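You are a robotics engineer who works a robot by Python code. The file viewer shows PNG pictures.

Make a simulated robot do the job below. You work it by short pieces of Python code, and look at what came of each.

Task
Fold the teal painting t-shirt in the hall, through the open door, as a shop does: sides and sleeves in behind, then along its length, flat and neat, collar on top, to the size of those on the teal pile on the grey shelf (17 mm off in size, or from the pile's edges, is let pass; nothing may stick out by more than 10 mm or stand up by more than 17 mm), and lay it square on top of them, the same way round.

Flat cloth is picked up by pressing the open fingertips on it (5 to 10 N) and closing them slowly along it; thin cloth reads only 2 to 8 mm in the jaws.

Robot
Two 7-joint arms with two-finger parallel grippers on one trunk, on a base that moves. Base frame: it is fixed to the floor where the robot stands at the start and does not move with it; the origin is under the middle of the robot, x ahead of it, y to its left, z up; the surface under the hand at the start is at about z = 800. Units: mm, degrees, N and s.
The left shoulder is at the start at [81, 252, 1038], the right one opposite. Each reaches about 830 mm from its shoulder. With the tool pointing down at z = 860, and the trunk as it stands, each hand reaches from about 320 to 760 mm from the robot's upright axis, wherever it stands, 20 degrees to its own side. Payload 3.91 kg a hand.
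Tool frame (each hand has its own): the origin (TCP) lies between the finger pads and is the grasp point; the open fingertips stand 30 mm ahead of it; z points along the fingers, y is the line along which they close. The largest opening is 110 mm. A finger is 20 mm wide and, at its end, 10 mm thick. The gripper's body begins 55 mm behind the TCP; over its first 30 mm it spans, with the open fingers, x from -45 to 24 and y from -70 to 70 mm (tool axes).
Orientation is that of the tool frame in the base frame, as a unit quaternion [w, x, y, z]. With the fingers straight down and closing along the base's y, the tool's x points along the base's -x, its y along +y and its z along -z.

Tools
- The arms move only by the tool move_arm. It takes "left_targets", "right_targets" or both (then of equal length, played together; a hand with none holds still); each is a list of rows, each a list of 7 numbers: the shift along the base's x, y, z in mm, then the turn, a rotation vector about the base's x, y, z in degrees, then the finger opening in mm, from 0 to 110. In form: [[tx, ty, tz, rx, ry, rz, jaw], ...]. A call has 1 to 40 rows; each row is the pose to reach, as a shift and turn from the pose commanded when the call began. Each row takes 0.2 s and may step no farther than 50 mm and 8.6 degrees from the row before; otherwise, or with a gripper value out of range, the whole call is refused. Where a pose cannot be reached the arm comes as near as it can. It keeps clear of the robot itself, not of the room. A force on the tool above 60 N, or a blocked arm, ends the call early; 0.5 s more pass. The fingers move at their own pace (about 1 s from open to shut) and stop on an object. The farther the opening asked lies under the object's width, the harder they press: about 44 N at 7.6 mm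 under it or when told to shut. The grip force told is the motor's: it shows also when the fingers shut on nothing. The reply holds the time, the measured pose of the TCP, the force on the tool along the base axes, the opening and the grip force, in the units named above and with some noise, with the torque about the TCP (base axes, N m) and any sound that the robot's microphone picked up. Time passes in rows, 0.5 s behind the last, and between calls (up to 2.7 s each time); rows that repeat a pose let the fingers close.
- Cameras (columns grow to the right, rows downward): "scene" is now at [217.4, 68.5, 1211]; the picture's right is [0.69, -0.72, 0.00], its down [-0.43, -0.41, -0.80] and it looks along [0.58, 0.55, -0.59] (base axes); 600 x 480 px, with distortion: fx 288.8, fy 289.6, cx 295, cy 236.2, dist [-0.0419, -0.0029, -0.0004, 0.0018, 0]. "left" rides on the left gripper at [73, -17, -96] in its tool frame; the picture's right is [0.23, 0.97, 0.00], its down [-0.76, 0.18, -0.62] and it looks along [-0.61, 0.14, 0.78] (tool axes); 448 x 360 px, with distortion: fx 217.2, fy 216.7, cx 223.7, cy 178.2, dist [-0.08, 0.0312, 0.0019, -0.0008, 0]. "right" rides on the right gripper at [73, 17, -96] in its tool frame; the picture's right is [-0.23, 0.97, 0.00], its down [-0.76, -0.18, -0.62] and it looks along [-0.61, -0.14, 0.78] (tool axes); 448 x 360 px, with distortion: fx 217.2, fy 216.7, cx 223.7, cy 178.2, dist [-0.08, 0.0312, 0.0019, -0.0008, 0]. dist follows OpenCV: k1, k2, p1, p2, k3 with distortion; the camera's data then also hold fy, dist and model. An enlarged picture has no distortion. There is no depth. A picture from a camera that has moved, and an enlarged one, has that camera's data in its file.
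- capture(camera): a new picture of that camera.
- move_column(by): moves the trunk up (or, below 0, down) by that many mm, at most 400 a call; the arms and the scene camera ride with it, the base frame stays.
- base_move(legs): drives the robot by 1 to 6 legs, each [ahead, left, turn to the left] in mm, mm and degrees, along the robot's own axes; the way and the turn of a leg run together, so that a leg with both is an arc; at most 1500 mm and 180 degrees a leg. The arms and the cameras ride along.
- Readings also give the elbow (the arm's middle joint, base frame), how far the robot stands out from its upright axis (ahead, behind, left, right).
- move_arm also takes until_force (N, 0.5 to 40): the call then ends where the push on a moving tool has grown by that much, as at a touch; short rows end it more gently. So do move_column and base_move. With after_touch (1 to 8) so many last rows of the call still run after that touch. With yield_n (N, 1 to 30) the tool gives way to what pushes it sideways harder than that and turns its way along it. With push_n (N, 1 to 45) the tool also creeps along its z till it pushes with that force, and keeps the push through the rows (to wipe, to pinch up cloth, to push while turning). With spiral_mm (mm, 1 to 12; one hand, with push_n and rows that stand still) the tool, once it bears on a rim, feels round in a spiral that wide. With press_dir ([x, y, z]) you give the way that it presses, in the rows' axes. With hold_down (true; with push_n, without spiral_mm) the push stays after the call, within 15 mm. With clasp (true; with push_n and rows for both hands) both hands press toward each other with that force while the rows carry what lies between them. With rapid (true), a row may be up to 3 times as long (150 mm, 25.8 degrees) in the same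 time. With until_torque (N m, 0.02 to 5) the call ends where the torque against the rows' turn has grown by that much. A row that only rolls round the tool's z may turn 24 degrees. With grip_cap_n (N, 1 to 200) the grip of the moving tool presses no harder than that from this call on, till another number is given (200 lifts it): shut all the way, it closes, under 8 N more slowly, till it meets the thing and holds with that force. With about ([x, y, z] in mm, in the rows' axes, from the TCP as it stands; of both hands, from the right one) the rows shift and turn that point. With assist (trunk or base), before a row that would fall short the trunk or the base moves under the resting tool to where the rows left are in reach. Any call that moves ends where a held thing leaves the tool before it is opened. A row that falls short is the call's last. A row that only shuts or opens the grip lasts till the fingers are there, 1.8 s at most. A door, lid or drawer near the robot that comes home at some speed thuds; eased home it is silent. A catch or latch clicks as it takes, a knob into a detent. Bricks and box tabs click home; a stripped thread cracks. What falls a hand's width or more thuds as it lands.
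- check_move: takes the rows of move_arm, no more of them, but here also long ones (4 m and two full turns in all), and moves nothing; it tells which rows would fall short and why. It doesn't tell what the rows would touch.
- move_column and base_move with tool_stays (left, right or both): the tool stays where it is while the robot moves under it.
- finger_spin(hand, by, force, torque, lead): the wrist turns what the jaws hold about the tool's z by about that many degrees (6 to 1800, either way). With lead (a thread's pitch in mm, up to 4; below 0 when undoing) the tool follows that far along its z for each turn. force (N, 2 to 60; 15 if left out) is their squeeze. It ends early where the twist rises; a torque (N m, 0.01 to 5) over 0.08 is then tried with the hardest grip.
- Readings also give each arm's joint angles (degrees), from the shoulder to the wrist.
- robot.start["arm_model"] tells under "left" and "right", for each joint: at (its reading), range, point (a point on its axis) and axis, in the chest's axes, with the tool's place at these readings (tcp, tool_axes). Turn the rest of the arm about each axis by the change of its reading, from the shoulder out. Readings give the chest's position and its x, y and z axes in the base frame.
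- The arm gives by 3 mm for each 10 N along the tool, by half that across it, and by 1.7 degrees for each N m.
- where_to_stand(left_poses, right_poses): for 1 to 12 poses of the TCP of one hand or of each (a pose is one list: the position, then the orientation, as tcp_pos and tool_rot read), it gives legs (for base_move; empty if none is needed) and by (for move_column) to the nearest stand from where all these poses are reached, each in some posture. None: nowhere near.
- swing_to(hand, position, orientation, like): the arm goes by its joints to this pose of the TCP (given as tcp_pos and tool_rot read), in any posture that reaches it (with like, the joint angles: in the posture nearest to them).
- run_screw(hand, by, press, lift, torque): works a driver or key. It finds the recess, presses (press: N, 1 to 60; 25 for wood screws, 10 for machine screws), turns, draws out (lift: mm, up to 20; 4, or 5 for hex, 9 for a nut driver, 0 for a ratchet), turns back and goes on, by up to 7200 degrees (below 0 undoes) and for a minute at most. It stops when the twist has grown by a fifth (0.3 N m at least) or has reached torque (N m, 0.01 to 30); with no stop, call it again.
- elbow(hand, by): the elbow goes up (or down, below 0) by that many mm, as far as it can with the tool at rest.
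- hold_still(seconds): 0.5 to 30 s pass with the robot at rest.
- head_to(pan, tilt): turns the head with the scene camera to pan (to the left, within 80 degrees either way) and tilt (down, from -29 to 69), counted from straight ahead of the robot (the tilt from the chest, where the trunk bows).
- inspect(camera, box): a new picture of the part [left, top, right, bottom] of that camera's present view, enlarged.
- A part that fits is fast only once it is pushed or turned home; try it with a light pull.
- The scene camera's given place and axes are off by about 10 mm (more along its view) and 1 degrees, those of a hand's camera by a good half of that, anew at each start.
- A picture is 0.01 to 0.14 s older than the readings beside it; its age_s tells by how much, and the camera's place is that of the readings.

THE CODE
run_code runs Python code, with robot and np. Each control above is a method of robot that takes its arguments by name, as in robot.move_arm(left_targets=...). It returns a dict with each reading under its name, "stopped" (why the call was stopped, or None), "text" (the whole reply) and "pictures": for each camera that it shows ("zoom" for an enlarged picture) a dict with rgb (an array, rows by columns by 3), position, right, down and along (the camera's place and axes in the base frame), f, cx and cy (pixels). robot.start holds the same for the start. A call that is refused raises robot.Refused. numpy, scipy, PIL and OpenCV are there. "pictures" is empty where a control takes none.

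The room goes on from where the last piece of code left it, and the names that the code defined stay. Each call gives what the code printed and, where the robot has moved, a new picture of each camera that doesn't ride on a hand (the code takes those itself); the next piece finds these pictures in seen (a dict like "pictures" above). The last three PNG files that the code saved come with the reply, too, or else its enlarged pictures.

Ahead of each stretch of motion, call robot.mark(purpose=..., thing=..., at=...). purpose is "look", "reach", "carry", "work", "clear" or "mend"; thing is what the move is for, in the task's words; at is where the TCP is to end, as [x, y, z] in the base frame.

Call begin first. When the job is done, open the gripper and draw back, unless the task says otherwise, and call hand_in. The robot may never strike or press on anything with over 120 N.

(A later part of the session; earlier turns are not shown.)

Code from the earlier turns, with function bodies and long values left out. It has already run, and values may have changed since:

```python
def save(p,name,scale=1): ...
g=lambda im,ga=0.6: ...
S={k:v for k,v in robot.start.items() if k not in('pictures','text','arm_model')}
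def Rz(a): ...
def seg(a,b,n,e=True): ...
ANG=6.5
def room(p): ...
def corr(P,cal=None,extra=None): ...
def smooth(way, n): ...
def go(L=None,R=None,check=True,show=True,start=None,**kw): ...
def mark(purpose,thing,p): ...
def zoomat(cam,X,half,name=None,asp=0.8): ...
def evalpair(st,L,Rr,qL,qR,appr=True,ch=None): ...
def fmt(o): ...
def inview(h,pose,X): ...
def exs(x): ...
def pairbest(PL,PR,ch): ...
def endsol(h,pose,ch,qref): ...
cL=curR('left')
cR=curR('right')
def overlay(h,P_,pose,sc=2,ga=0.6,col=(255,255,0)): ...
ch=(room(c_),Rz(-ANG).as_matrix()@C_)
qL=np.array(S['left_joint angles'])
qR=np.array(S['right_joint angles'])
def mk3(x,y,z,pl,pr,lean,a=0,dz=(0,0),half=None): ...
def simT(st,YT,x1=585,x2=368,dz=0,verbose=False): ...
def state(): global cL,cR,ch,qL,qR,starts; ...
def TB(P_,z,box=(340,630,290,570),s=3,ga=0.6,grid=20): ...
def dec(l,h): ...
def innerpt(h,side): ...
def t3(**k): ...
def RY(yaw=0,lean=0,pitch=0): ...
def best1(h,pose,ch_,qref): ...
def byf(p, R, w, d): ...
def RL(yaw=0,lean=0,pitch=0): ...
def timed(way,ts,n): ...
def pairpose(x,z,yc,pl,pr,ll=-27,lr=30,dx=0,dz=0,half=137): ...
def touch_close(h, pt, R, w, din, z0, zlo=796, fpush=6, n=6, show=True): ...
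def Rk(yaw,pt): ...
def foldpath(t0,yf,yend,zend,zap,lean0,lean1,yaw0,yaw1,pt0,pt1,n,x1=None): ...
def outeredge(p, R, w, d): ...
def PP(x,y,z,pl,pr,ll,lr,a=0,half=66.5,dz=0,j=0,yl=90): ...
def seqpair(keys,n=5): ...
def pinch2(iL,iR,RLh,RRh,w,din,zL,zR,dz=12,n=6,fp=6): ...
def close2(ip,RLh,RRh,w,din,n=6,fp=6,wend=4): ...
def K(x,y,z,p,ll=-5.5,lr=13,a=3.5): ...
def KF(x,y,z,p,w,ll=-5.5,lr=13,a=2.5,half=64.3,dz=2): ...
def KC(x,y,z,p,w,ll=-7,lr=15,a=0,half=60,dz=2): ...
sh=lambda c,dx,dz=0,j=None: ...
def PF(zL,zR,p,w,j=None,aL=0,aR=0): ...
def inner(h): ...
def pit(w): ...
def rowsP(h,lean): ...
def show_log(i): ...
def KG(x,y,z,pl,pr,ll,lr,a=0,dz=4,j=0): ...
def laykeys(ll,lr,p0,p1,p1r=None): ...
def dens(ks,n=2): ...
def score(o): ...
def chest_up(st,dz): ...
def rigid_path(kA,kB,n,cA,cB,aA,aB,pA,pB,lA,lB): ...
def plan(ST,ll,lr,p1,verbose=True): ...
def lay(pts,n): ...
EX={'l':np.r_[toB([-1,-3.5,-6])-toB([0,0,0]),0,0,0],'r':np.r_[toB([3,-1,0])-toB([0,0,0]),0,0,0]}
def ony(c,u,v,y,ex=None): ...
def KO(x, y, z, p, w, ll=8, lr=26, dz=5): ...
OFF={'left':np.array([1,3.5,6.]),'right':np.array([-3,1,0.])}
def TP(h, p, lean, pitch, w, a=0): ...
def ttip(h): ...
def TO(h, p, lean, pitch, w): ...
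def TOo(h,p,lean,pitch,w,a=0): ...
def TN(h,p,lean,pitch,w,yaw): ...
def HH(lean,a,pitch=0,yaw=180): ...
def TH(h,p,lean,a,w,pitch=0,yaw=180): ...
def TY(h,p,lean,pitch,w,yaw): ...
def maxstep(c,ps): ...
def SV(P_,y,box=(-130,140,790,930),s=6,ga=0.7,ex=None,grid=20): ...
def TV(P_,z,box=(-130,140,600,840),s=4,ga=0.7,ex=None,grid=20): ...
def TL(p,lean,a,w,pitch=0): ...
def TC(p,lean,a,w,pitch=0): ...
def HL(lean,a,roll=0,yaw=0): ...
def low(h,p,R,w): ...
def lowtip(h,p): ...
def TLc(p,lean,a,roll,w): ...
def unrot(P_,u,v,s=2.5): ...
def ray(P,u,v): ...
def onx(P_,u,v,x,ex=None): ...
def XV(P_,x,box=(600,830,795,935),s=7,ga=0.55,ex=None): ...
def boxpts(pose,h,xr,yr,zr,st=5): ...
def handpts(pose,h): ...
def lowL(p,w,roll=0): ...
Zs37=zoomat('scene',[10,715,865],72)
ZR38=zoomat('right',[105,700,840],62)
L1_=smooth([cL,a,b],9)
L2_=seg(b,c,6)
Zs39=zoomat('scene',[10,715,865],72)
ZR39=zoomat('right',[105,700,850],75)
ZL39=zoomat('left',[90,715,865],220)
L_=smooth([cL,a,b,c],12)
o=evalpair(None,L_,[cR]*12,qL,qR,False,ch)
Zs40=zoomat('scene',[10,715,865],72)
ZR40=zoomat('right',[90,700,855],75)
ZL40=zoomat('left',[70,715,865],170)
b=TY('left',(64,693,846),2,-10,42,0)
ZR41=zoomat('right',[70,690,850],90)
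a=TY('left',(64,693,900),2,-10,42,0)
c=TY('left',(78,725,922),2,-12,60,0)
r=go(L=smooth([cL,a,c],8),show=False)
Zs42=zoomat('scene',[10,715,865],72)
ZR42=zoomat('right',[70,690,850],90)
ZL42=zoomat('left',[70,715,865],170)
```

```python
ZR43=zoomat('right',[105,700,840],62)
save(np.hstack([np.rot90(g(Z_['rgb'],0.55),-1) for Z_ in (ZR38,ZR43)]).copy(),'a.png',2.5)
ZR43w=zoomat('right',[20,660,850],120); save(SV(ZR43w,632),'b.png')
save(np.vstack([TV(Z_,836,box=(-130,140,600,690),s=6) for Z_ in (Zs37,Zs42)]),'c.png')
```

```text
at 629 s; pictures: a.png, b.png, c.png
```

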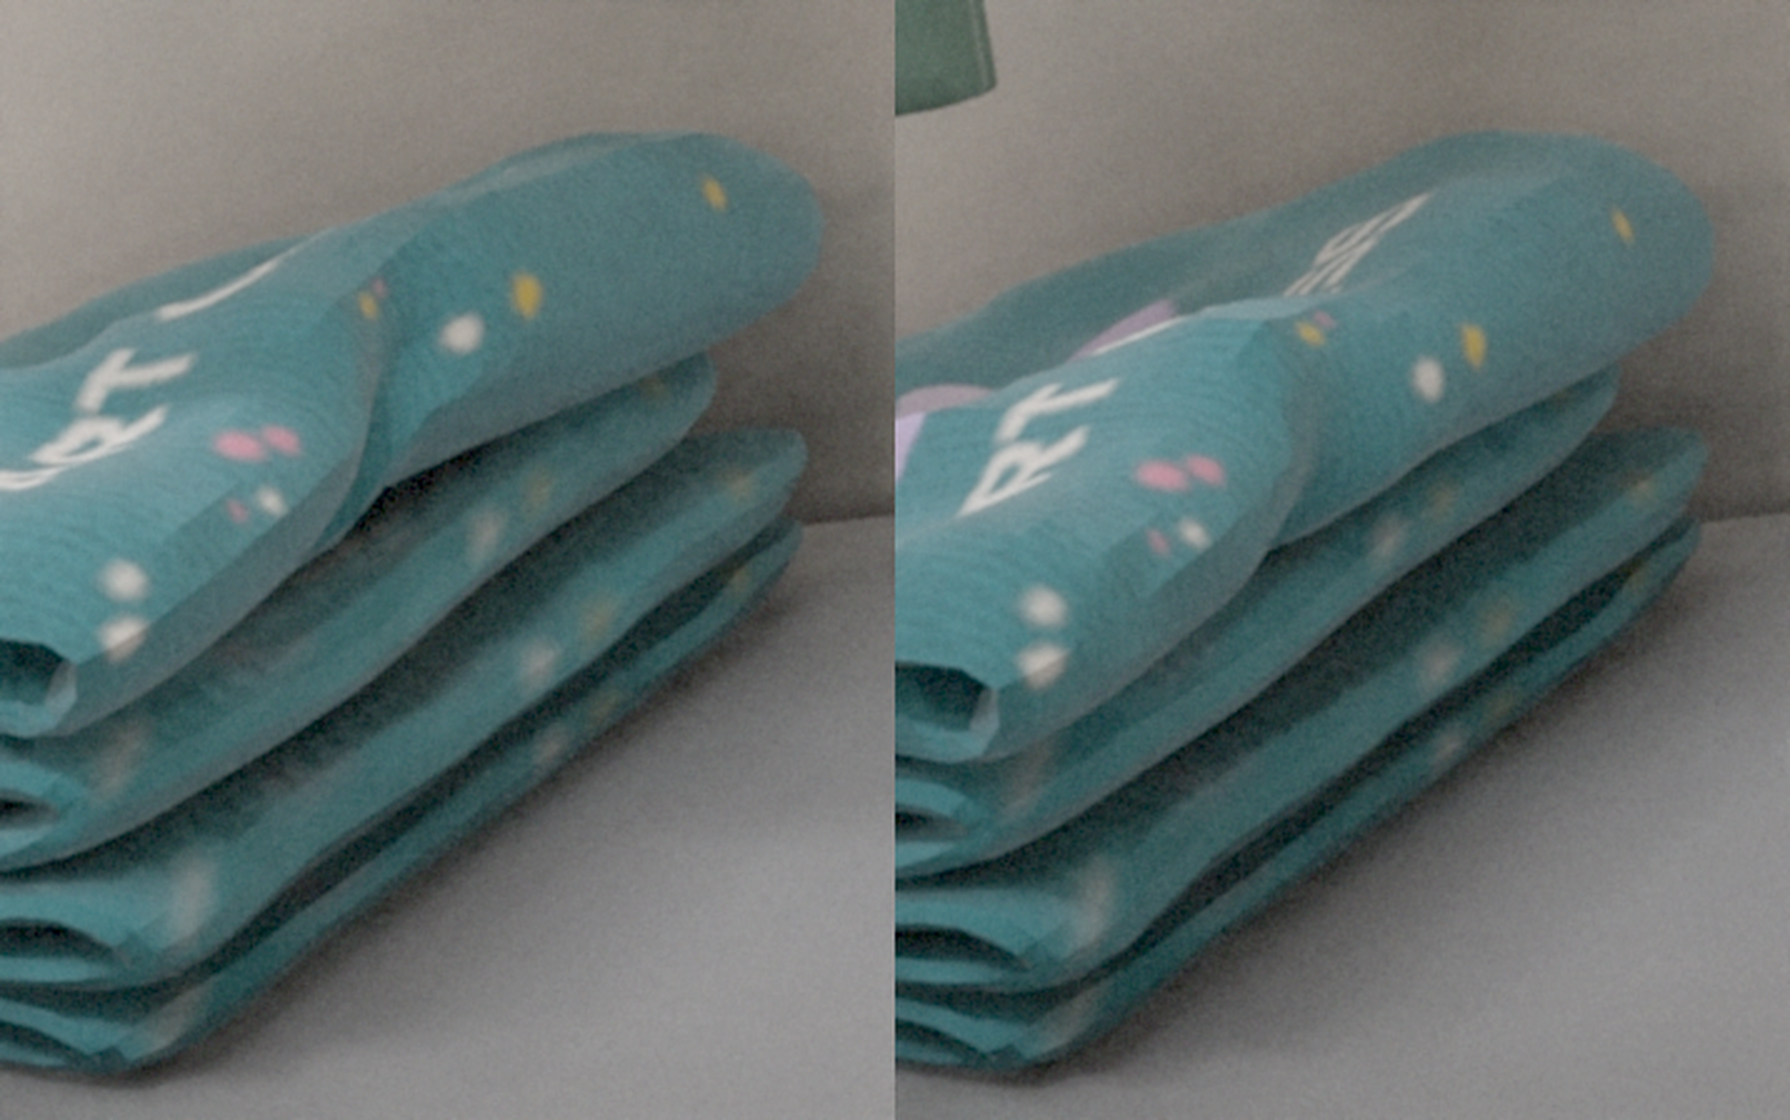

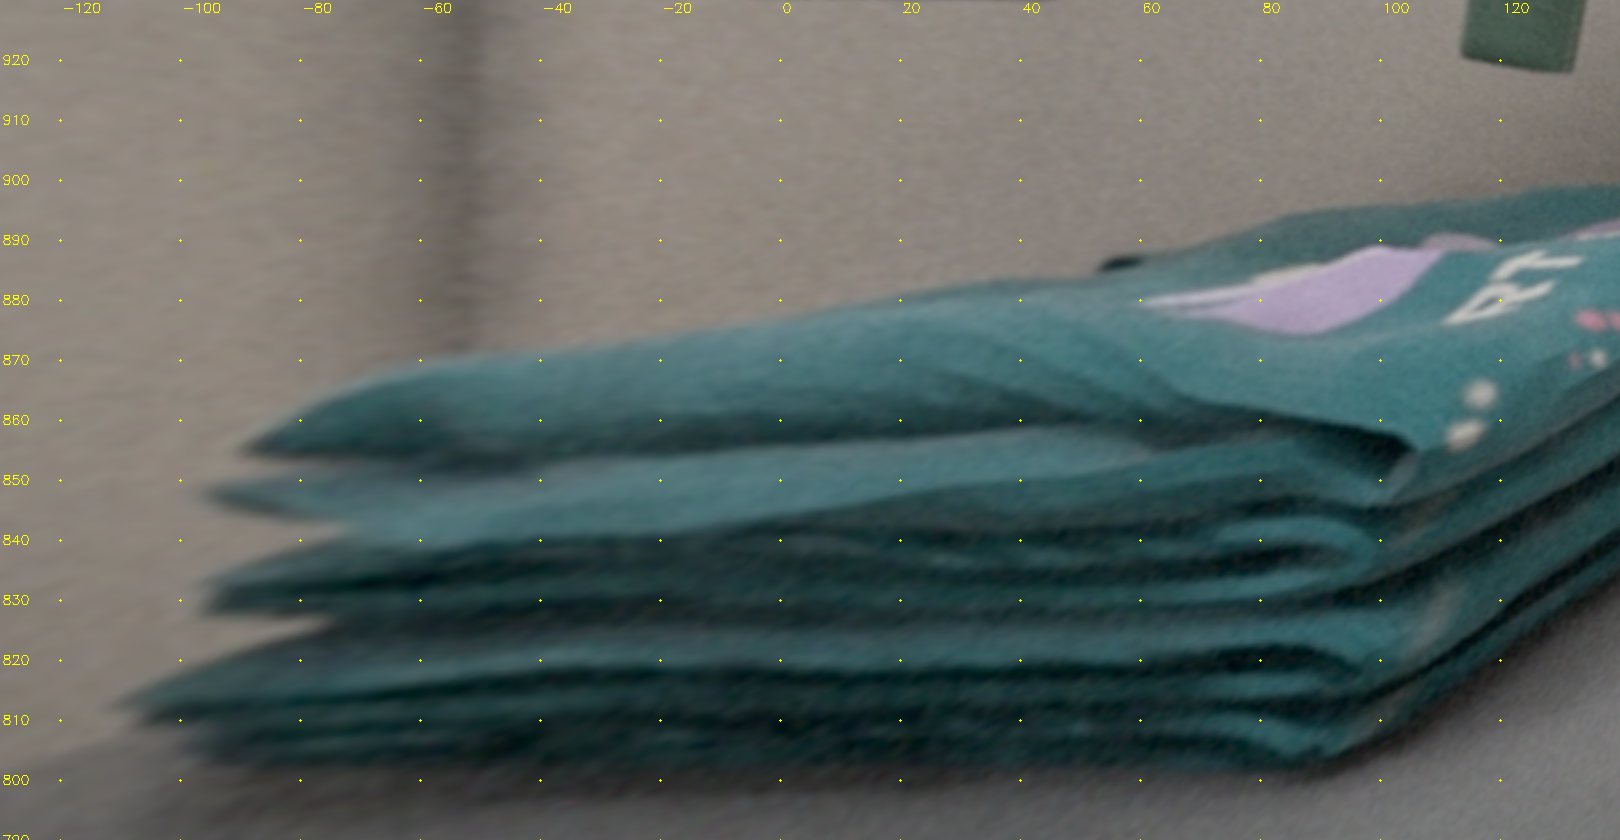

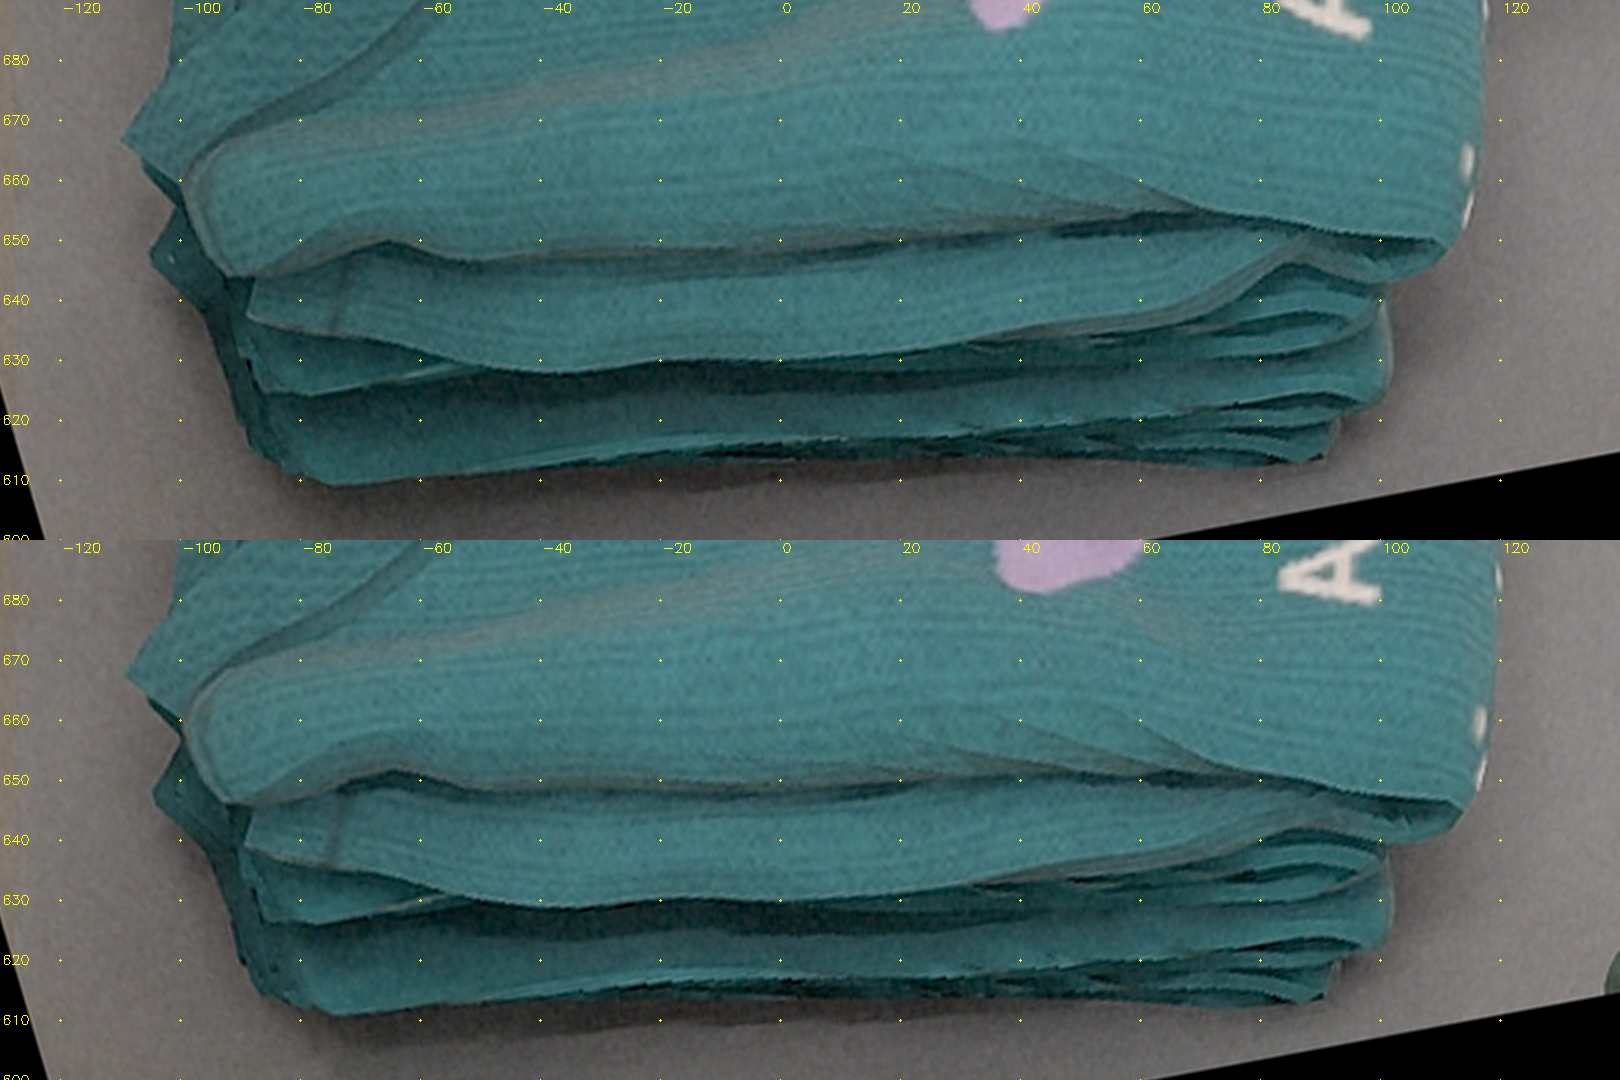

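```python
state()
m=TY('left',(15,718,918),2,-10,100,0); a=TY('left',(-36,715,888),2,-8,110,0); b=TY('left',(-36,715,851),2,-8,110,0)
mark('work','teal t-shirt (centre it on the pile)',TY('left',(-50,715,851),2,-8,110,2)[0])
r=go(L=smooth([cL,m,a],10),show=False); state()
r=go(L=seg(cL,b,5,False),show=False,until_force=3.5); state()
z0=ttip('left')[2]; print(r['stopped'],ttip('left'),S['left_wrist_force'])
c=TY('left',(-49,715,max(z0-1.5,850)),2,-8,110,2)
r=go(L=seg(cL,c,7),show=False); state(); print(r['stopped'],ttip('left'),S['left_wrist_force'])
Zs44=zoomat('scene',[10,715,865],72); ZR44=zoomat('right',[105,700,840],62)
save(np.hstack([np.rot90(g(Z_['rgb'],0.55),-1) for Z_ in (ZR43,ZR44)]).copy(),'a.png',2.5); save(np.vstack([TV(Z_,836,box=(-130,140,600,690),s=6) for Z_ in (Zs42,Zs44)]),'b.png'); save(np.hstack([TV(Z_,866,s=3.5,box=(-135,140,620,840)) for Z_ in (Zs42,Zs44)]),'c.png')
```

```text
left err 0.3 wall 48 furn 188 jm 19 q [107.  26. -92.  78.  81. -91. -26.] elbow [-266.  550. 1144.]
  left err 0.1 wall 56 furn 153 jm 26 q [105.  25. -95.  76.  80. -86. -26.] elbow [-261.  549. 1130.]
None [-35.8 716.1 852.3] [0.0, -0.3, 1.9]
  left err 0.0 wall 50 furn 153 jm 28 q [104.  27. -95.  78.  79. -87. -25.] elbow [-273.  547. 1129.]
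None [-48.5 714.3 850.5] [1.3, 0.0, 1.8]
at 635 s; pictures: scene, a.png, b.png, c.png
```

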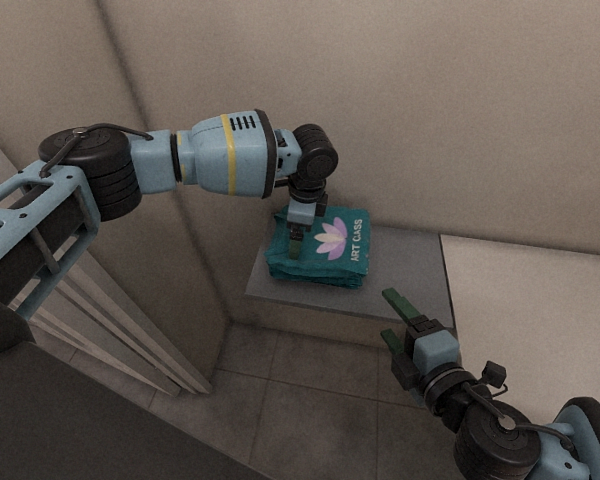

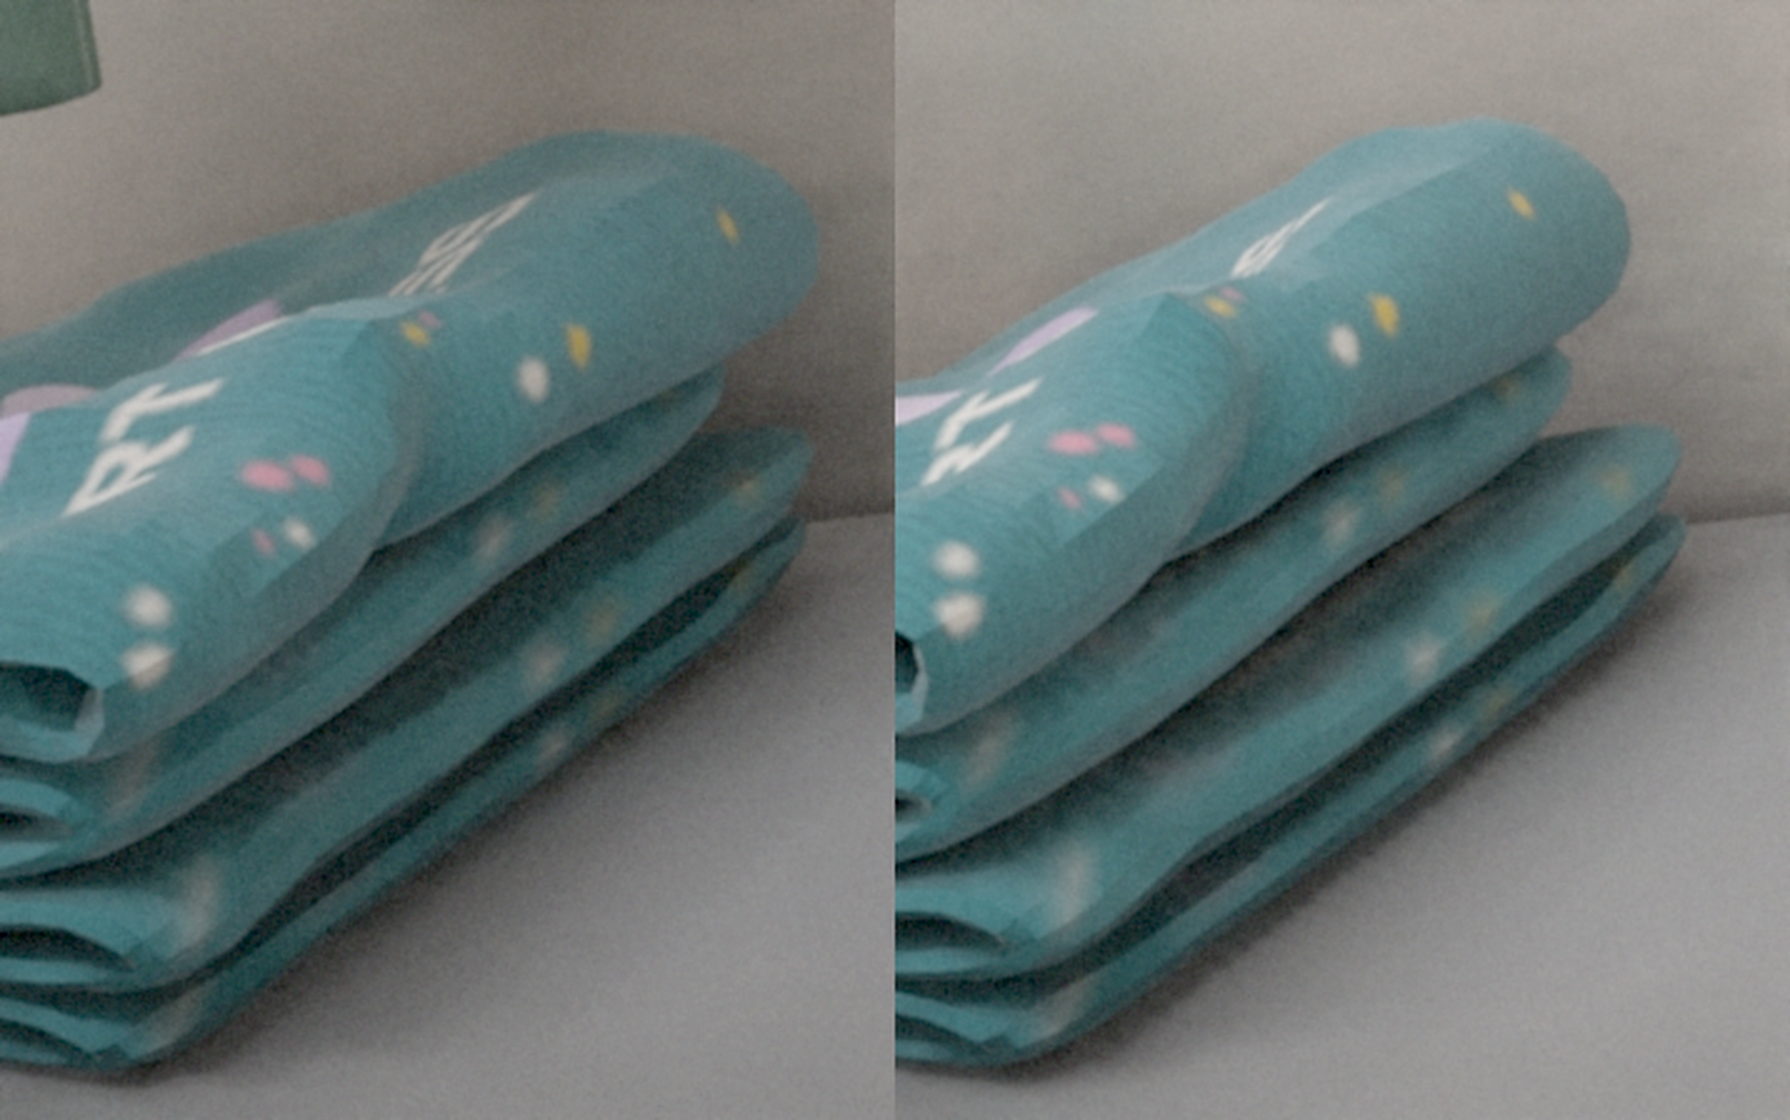

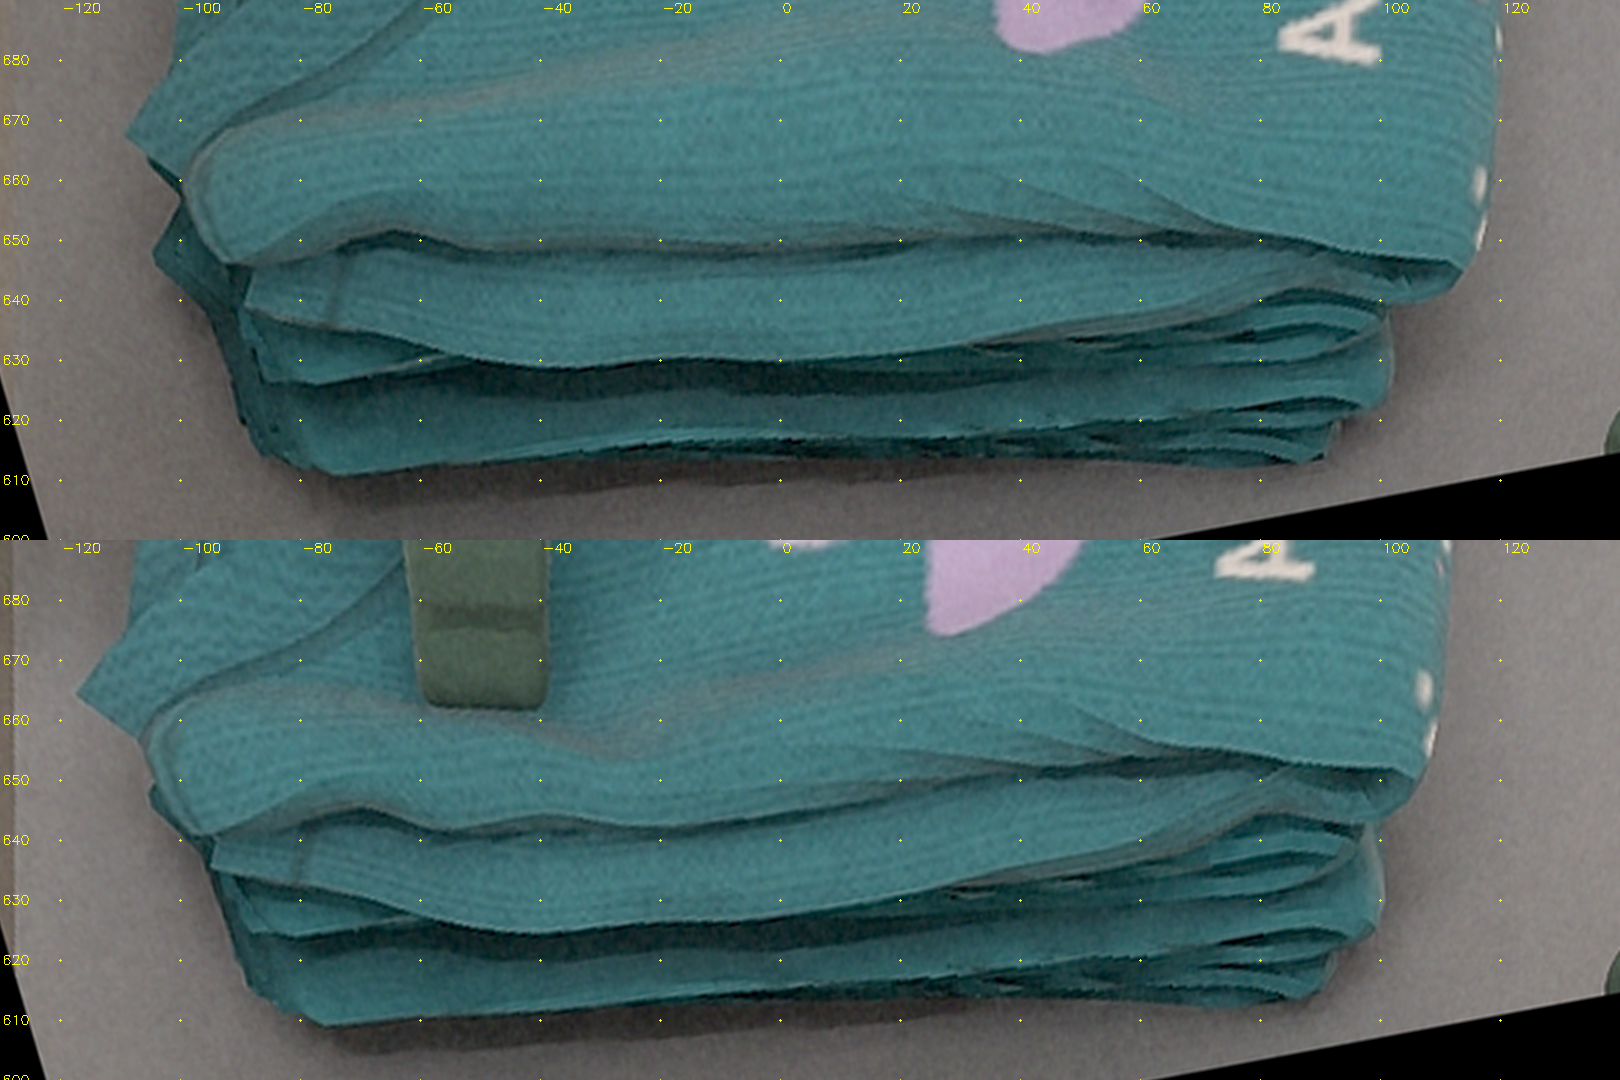

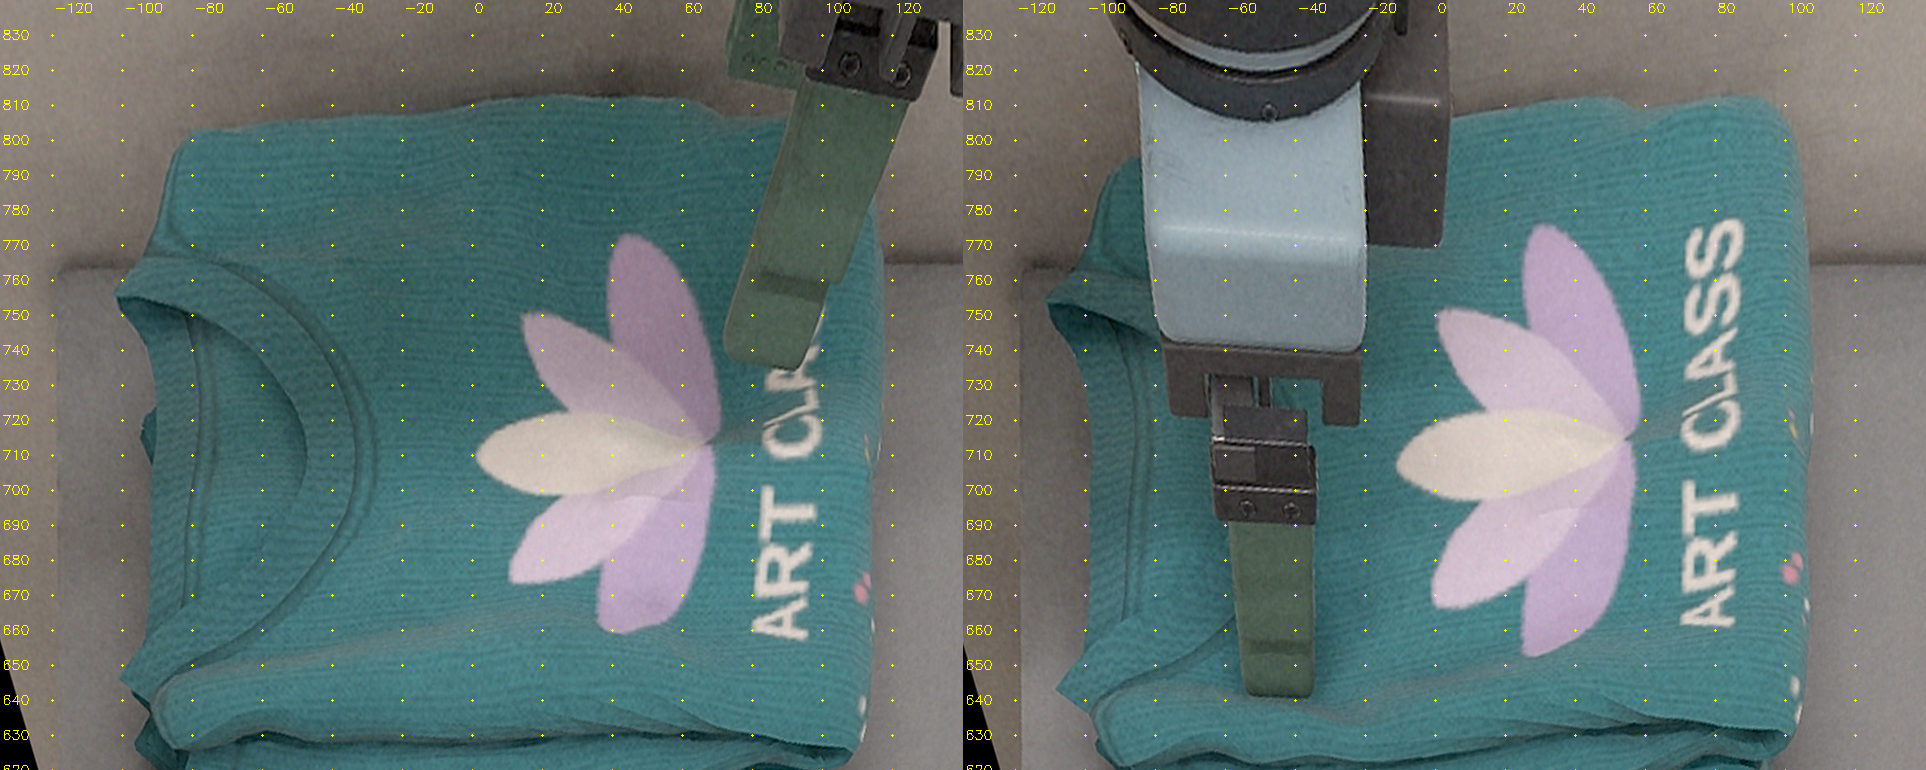

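```python
state()
c=TY('left',(-53,715,850),2,-8,110,2.5)
a=TY('left',(-53,715,900),2,-8,110,2); b=TY('left',(-40,660,985),5,-10,110,0)
L_=seg(cL,c,3)+[c]+smooth([c,a,b],12)
o=evalpair(None,L_,[cR]*len(L_),qL,qR,False,ch); print(fmt(o))
assert o['left']['wall']>15 and o['left']['jm']>5
r=go(L=L_[:4],show=False); state()
mark('clear','teal t-shirt on the pile',b[0])
r=go(L=smooth([cL,a,b],12),show=False); state(); print(r['stopped'],ttip('left'))
Zs45=zoomat('scene',[10,715,865],72); ZR45=zoomat('right',[105,700,840],62); ZL45=zoomat('left',[0,715,865],130)
save(np.hstack([np.rot90(g(Z_['rgb'],0.55),-1) for Z_ in (ZR43,ZR45)]).copy(),'a.png',2.5); save(np.vstack([TV(Z_,836,box=(-130,140,600,690),s=6) for Z_ in (Zs42,Zs45)]),'b.png'); save(TV(ZL45,866,ex=EX['l'],s=5),'c.png'); print(np.round(room(np.array(ZL45['position']))))
```

```text
l err 0 jm 15 wall 30 furn 152 body 207 | r err 0 jm 13 wall 191 furn 103 body 132 | pair 179
  left err 0.0 wall 47 furn 152 jm 28 q [104.  28. -94.  78.  79. -87. -24.] elbow [-276.  546. 1128.]
  left err 0.2 wall 30 furn 159 jm 15 q [ 116.   31.  -89.   96.   86. -100.  -14.] elbow [-293.  545. 1195.]
None [-40.5 659.8 984.9]
[ -90.  637. 1125.]
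at 642 s; pictures: scene, a.png, b.png, c.png
```

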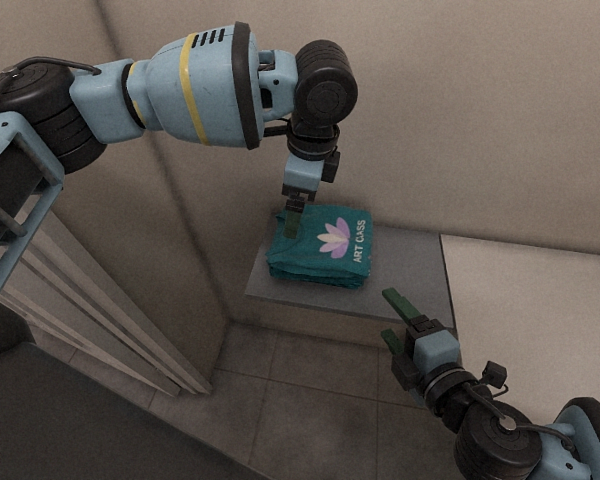

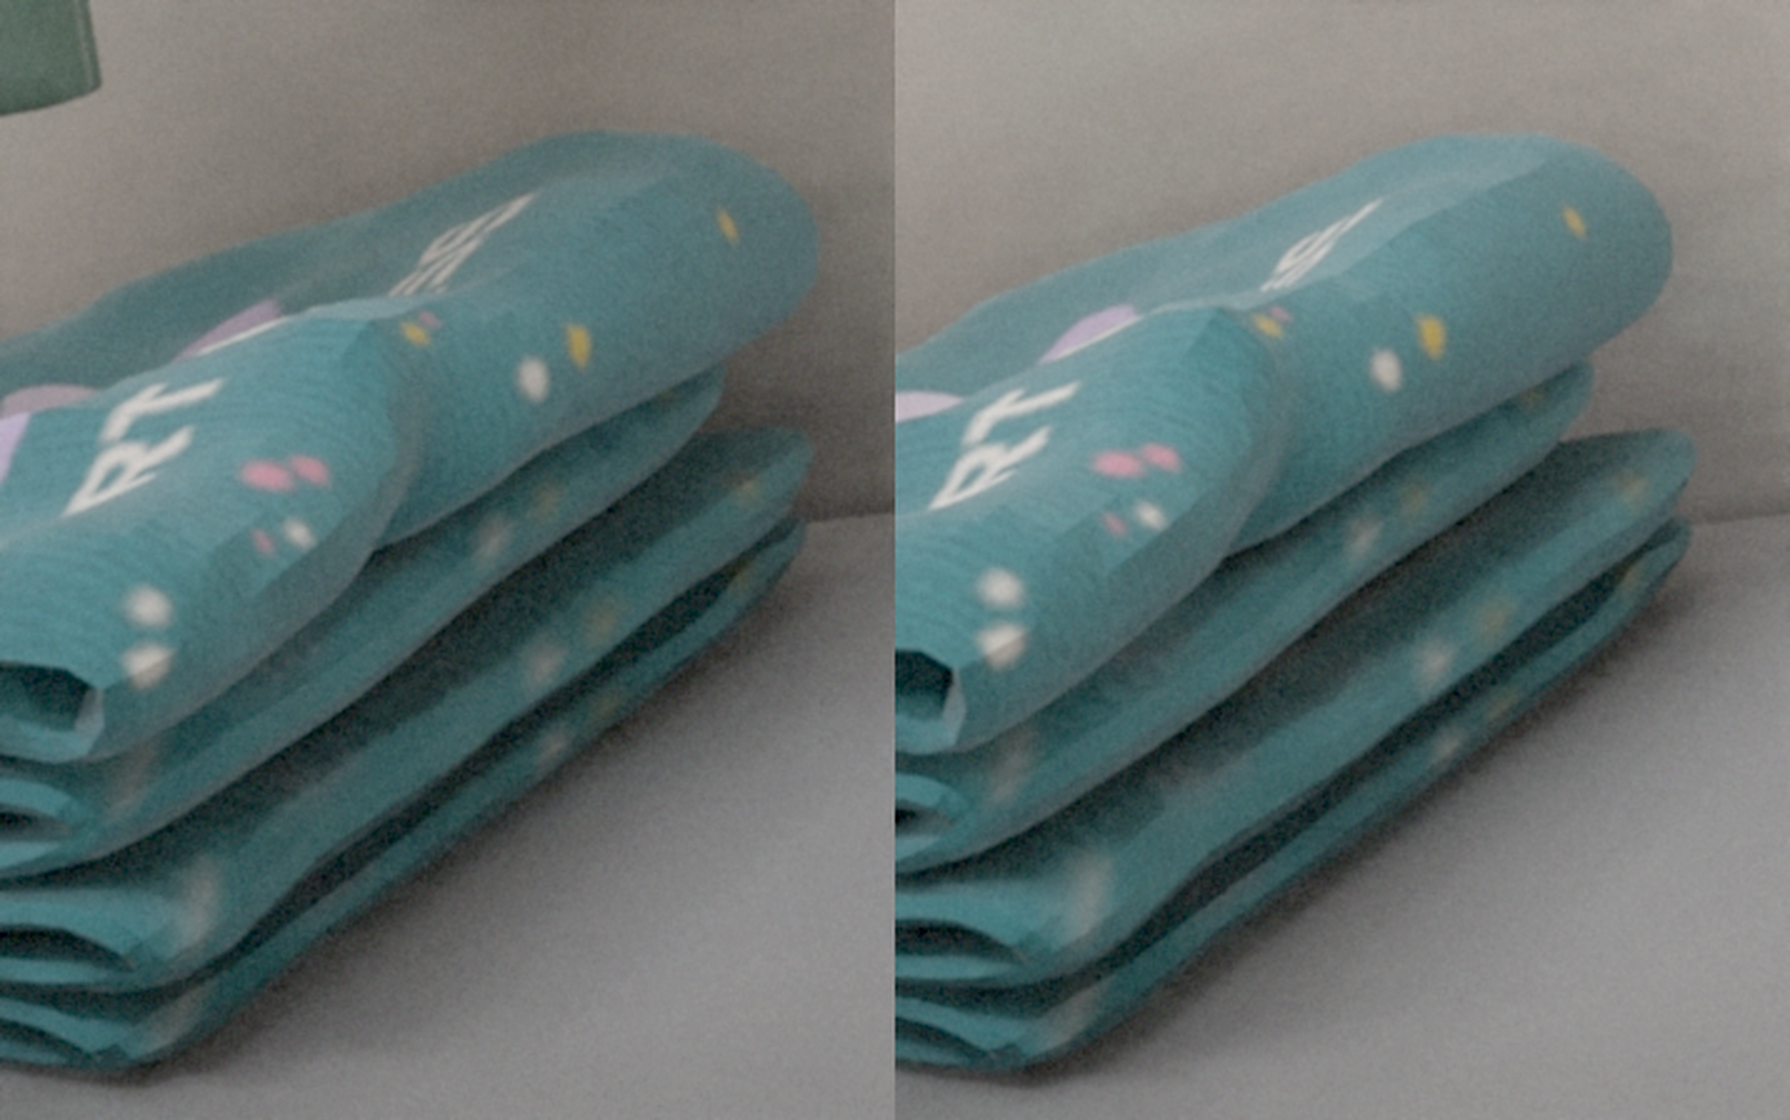

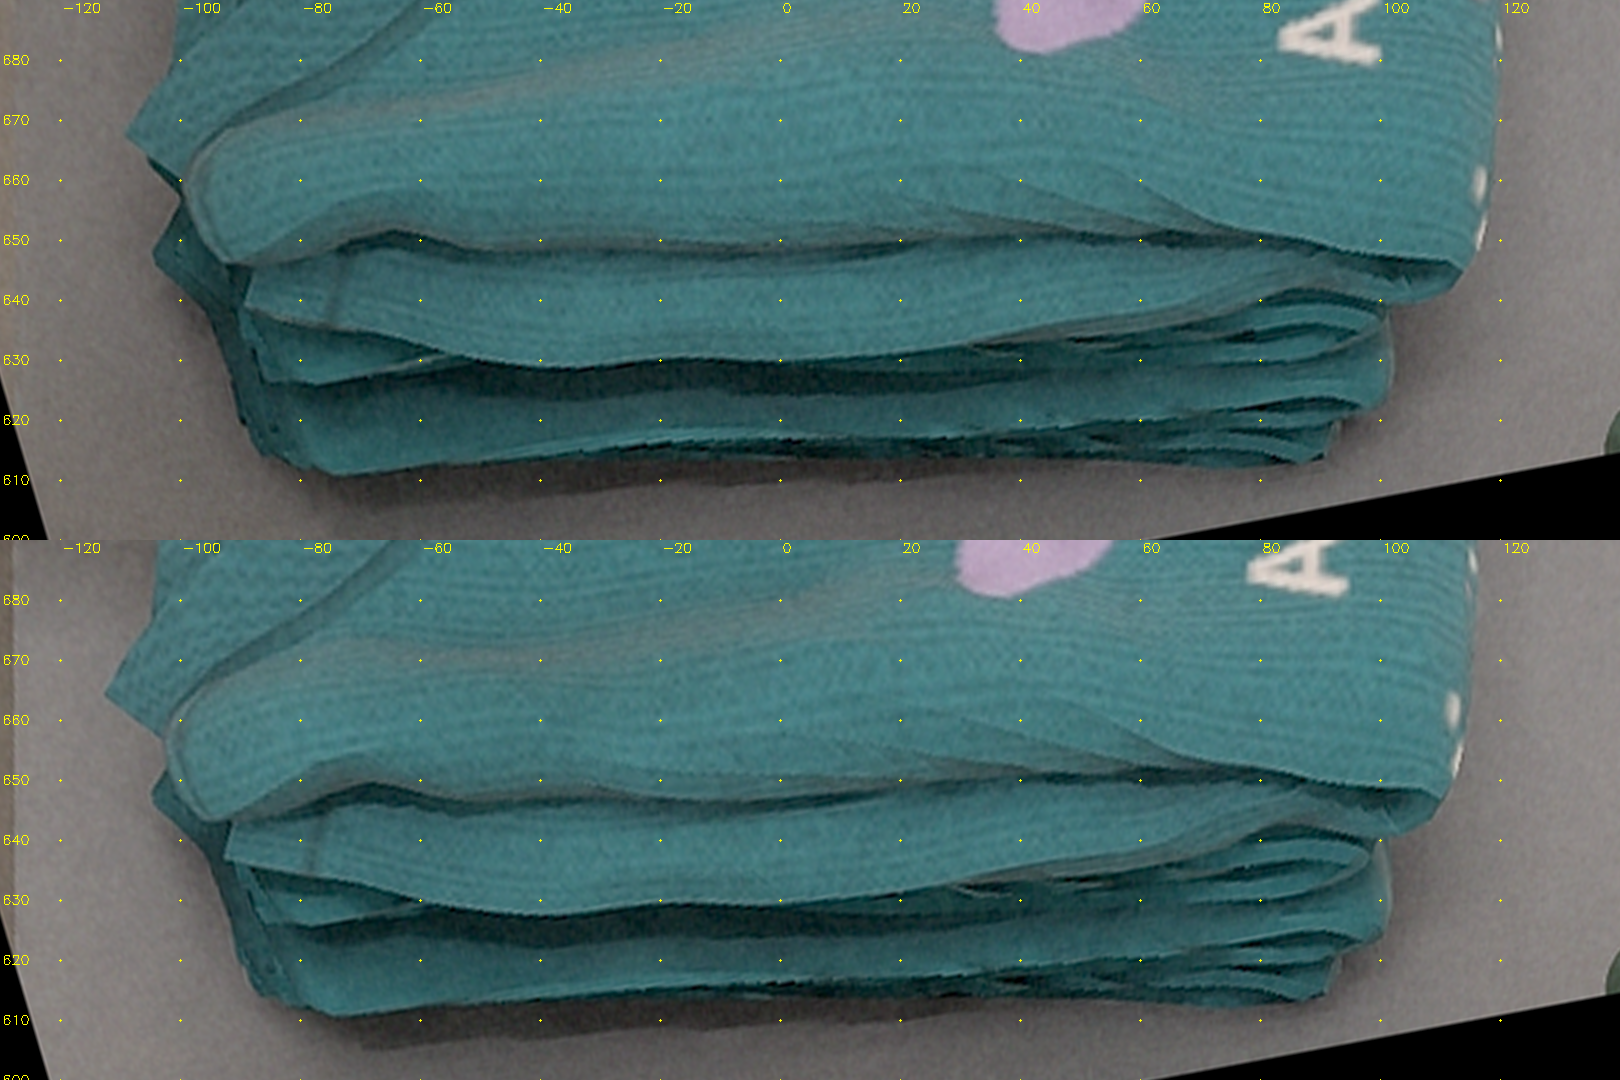

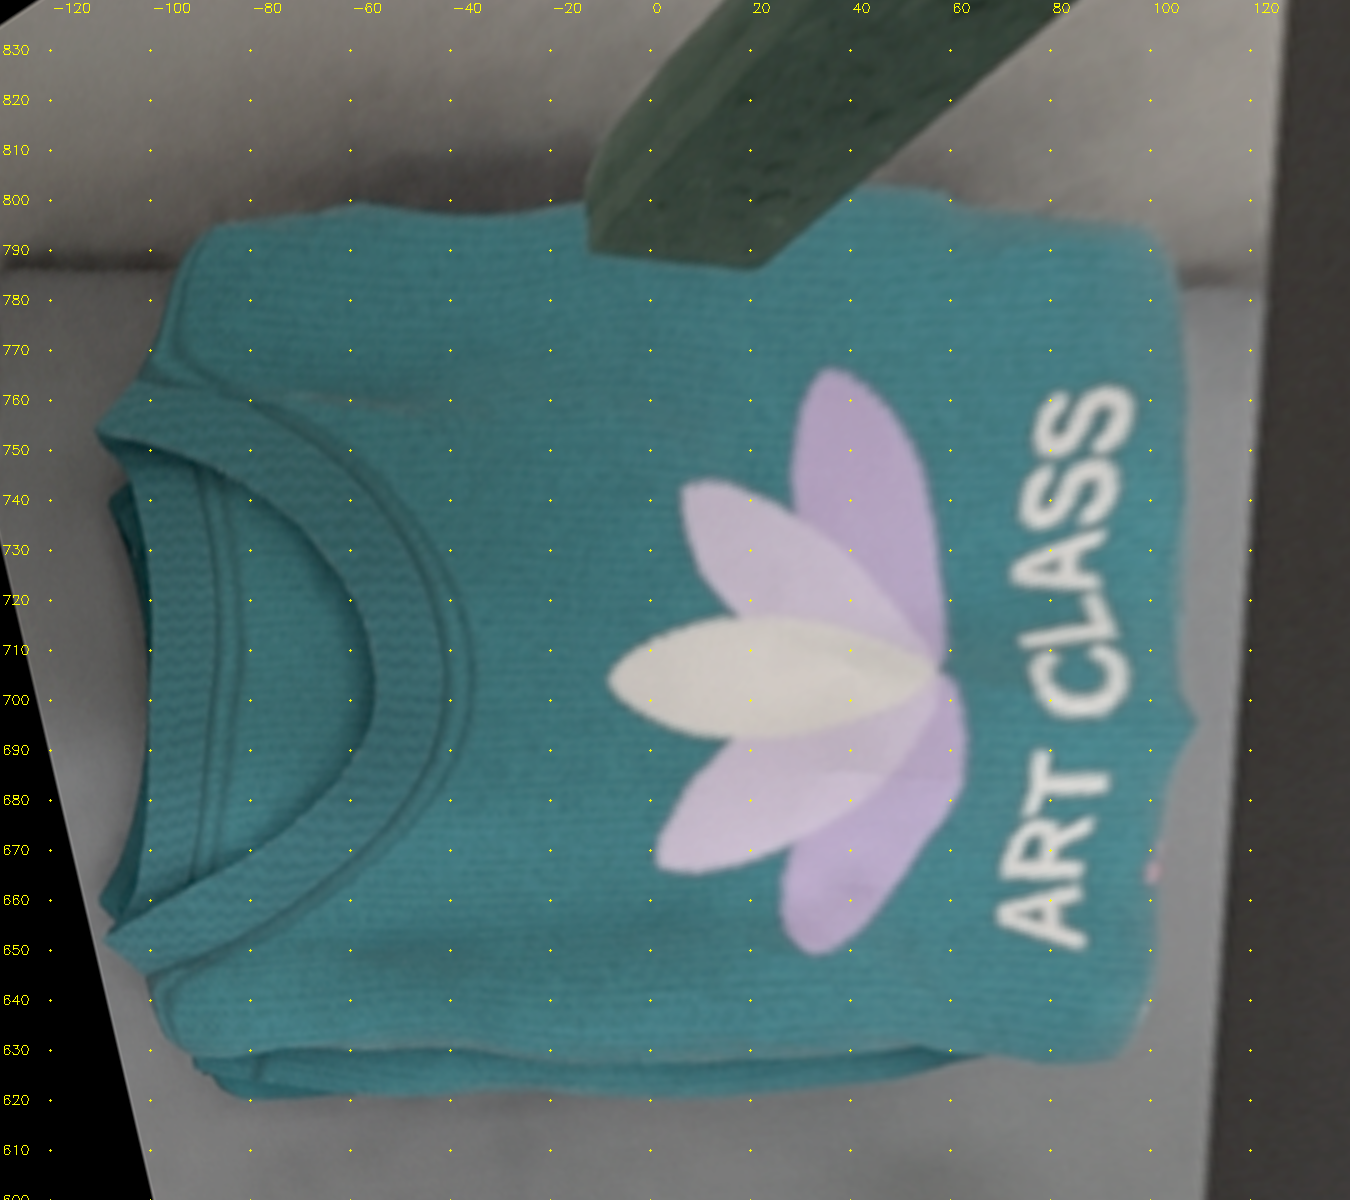

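```python
Za46=zoomat('left',[-10,628,855],85); ZR46=zoomat('right',[20,660,850],120)
save(TV(Za46,856,box=(-110,90,605,660),s=9.5,ex=EX['l'],grid=10,ga=0.75),'a.png'); save(SV(ZR46,632),'b.png'); save(TV(Zs45,866,s=5),'c.png')
def dY(P_,u,v,y): 
    o,d=ray(corr(P_,extra=EX['r']),u,v); o=Rz(-ANG).apply(o); d=Rz(-ANG).apply(d); return np.round(o+d*(y-o[1])/d[1],1)
for k,(u,v,y) in {'mine white':(490,370,711.5),'mine yellow':(538,337,721.5),'mine far':(679,220,765.5),'top white':(466,535,717.6),'top yellow':(517,495,731.2),'2nd white':(538,662,715.7),'kink top':(325,307,694)}.items():
    print(k,dY(ZR45,*unrot(ZR45,u,v),y))
```

```text
mine white [112.3 711.5 862.6]
mine yellow [113.2 721.5 863.1]
mine far [110.1 765.5 865. ]
top white [ 98.7 717.6 838.5]
top yellow [ 98.6 731.2 838.9]
2nd white [104.  715.7 819.5]
kink top [106.  694.  879.3]
at 642 s; pictures: a.png, b.png, c.png
```

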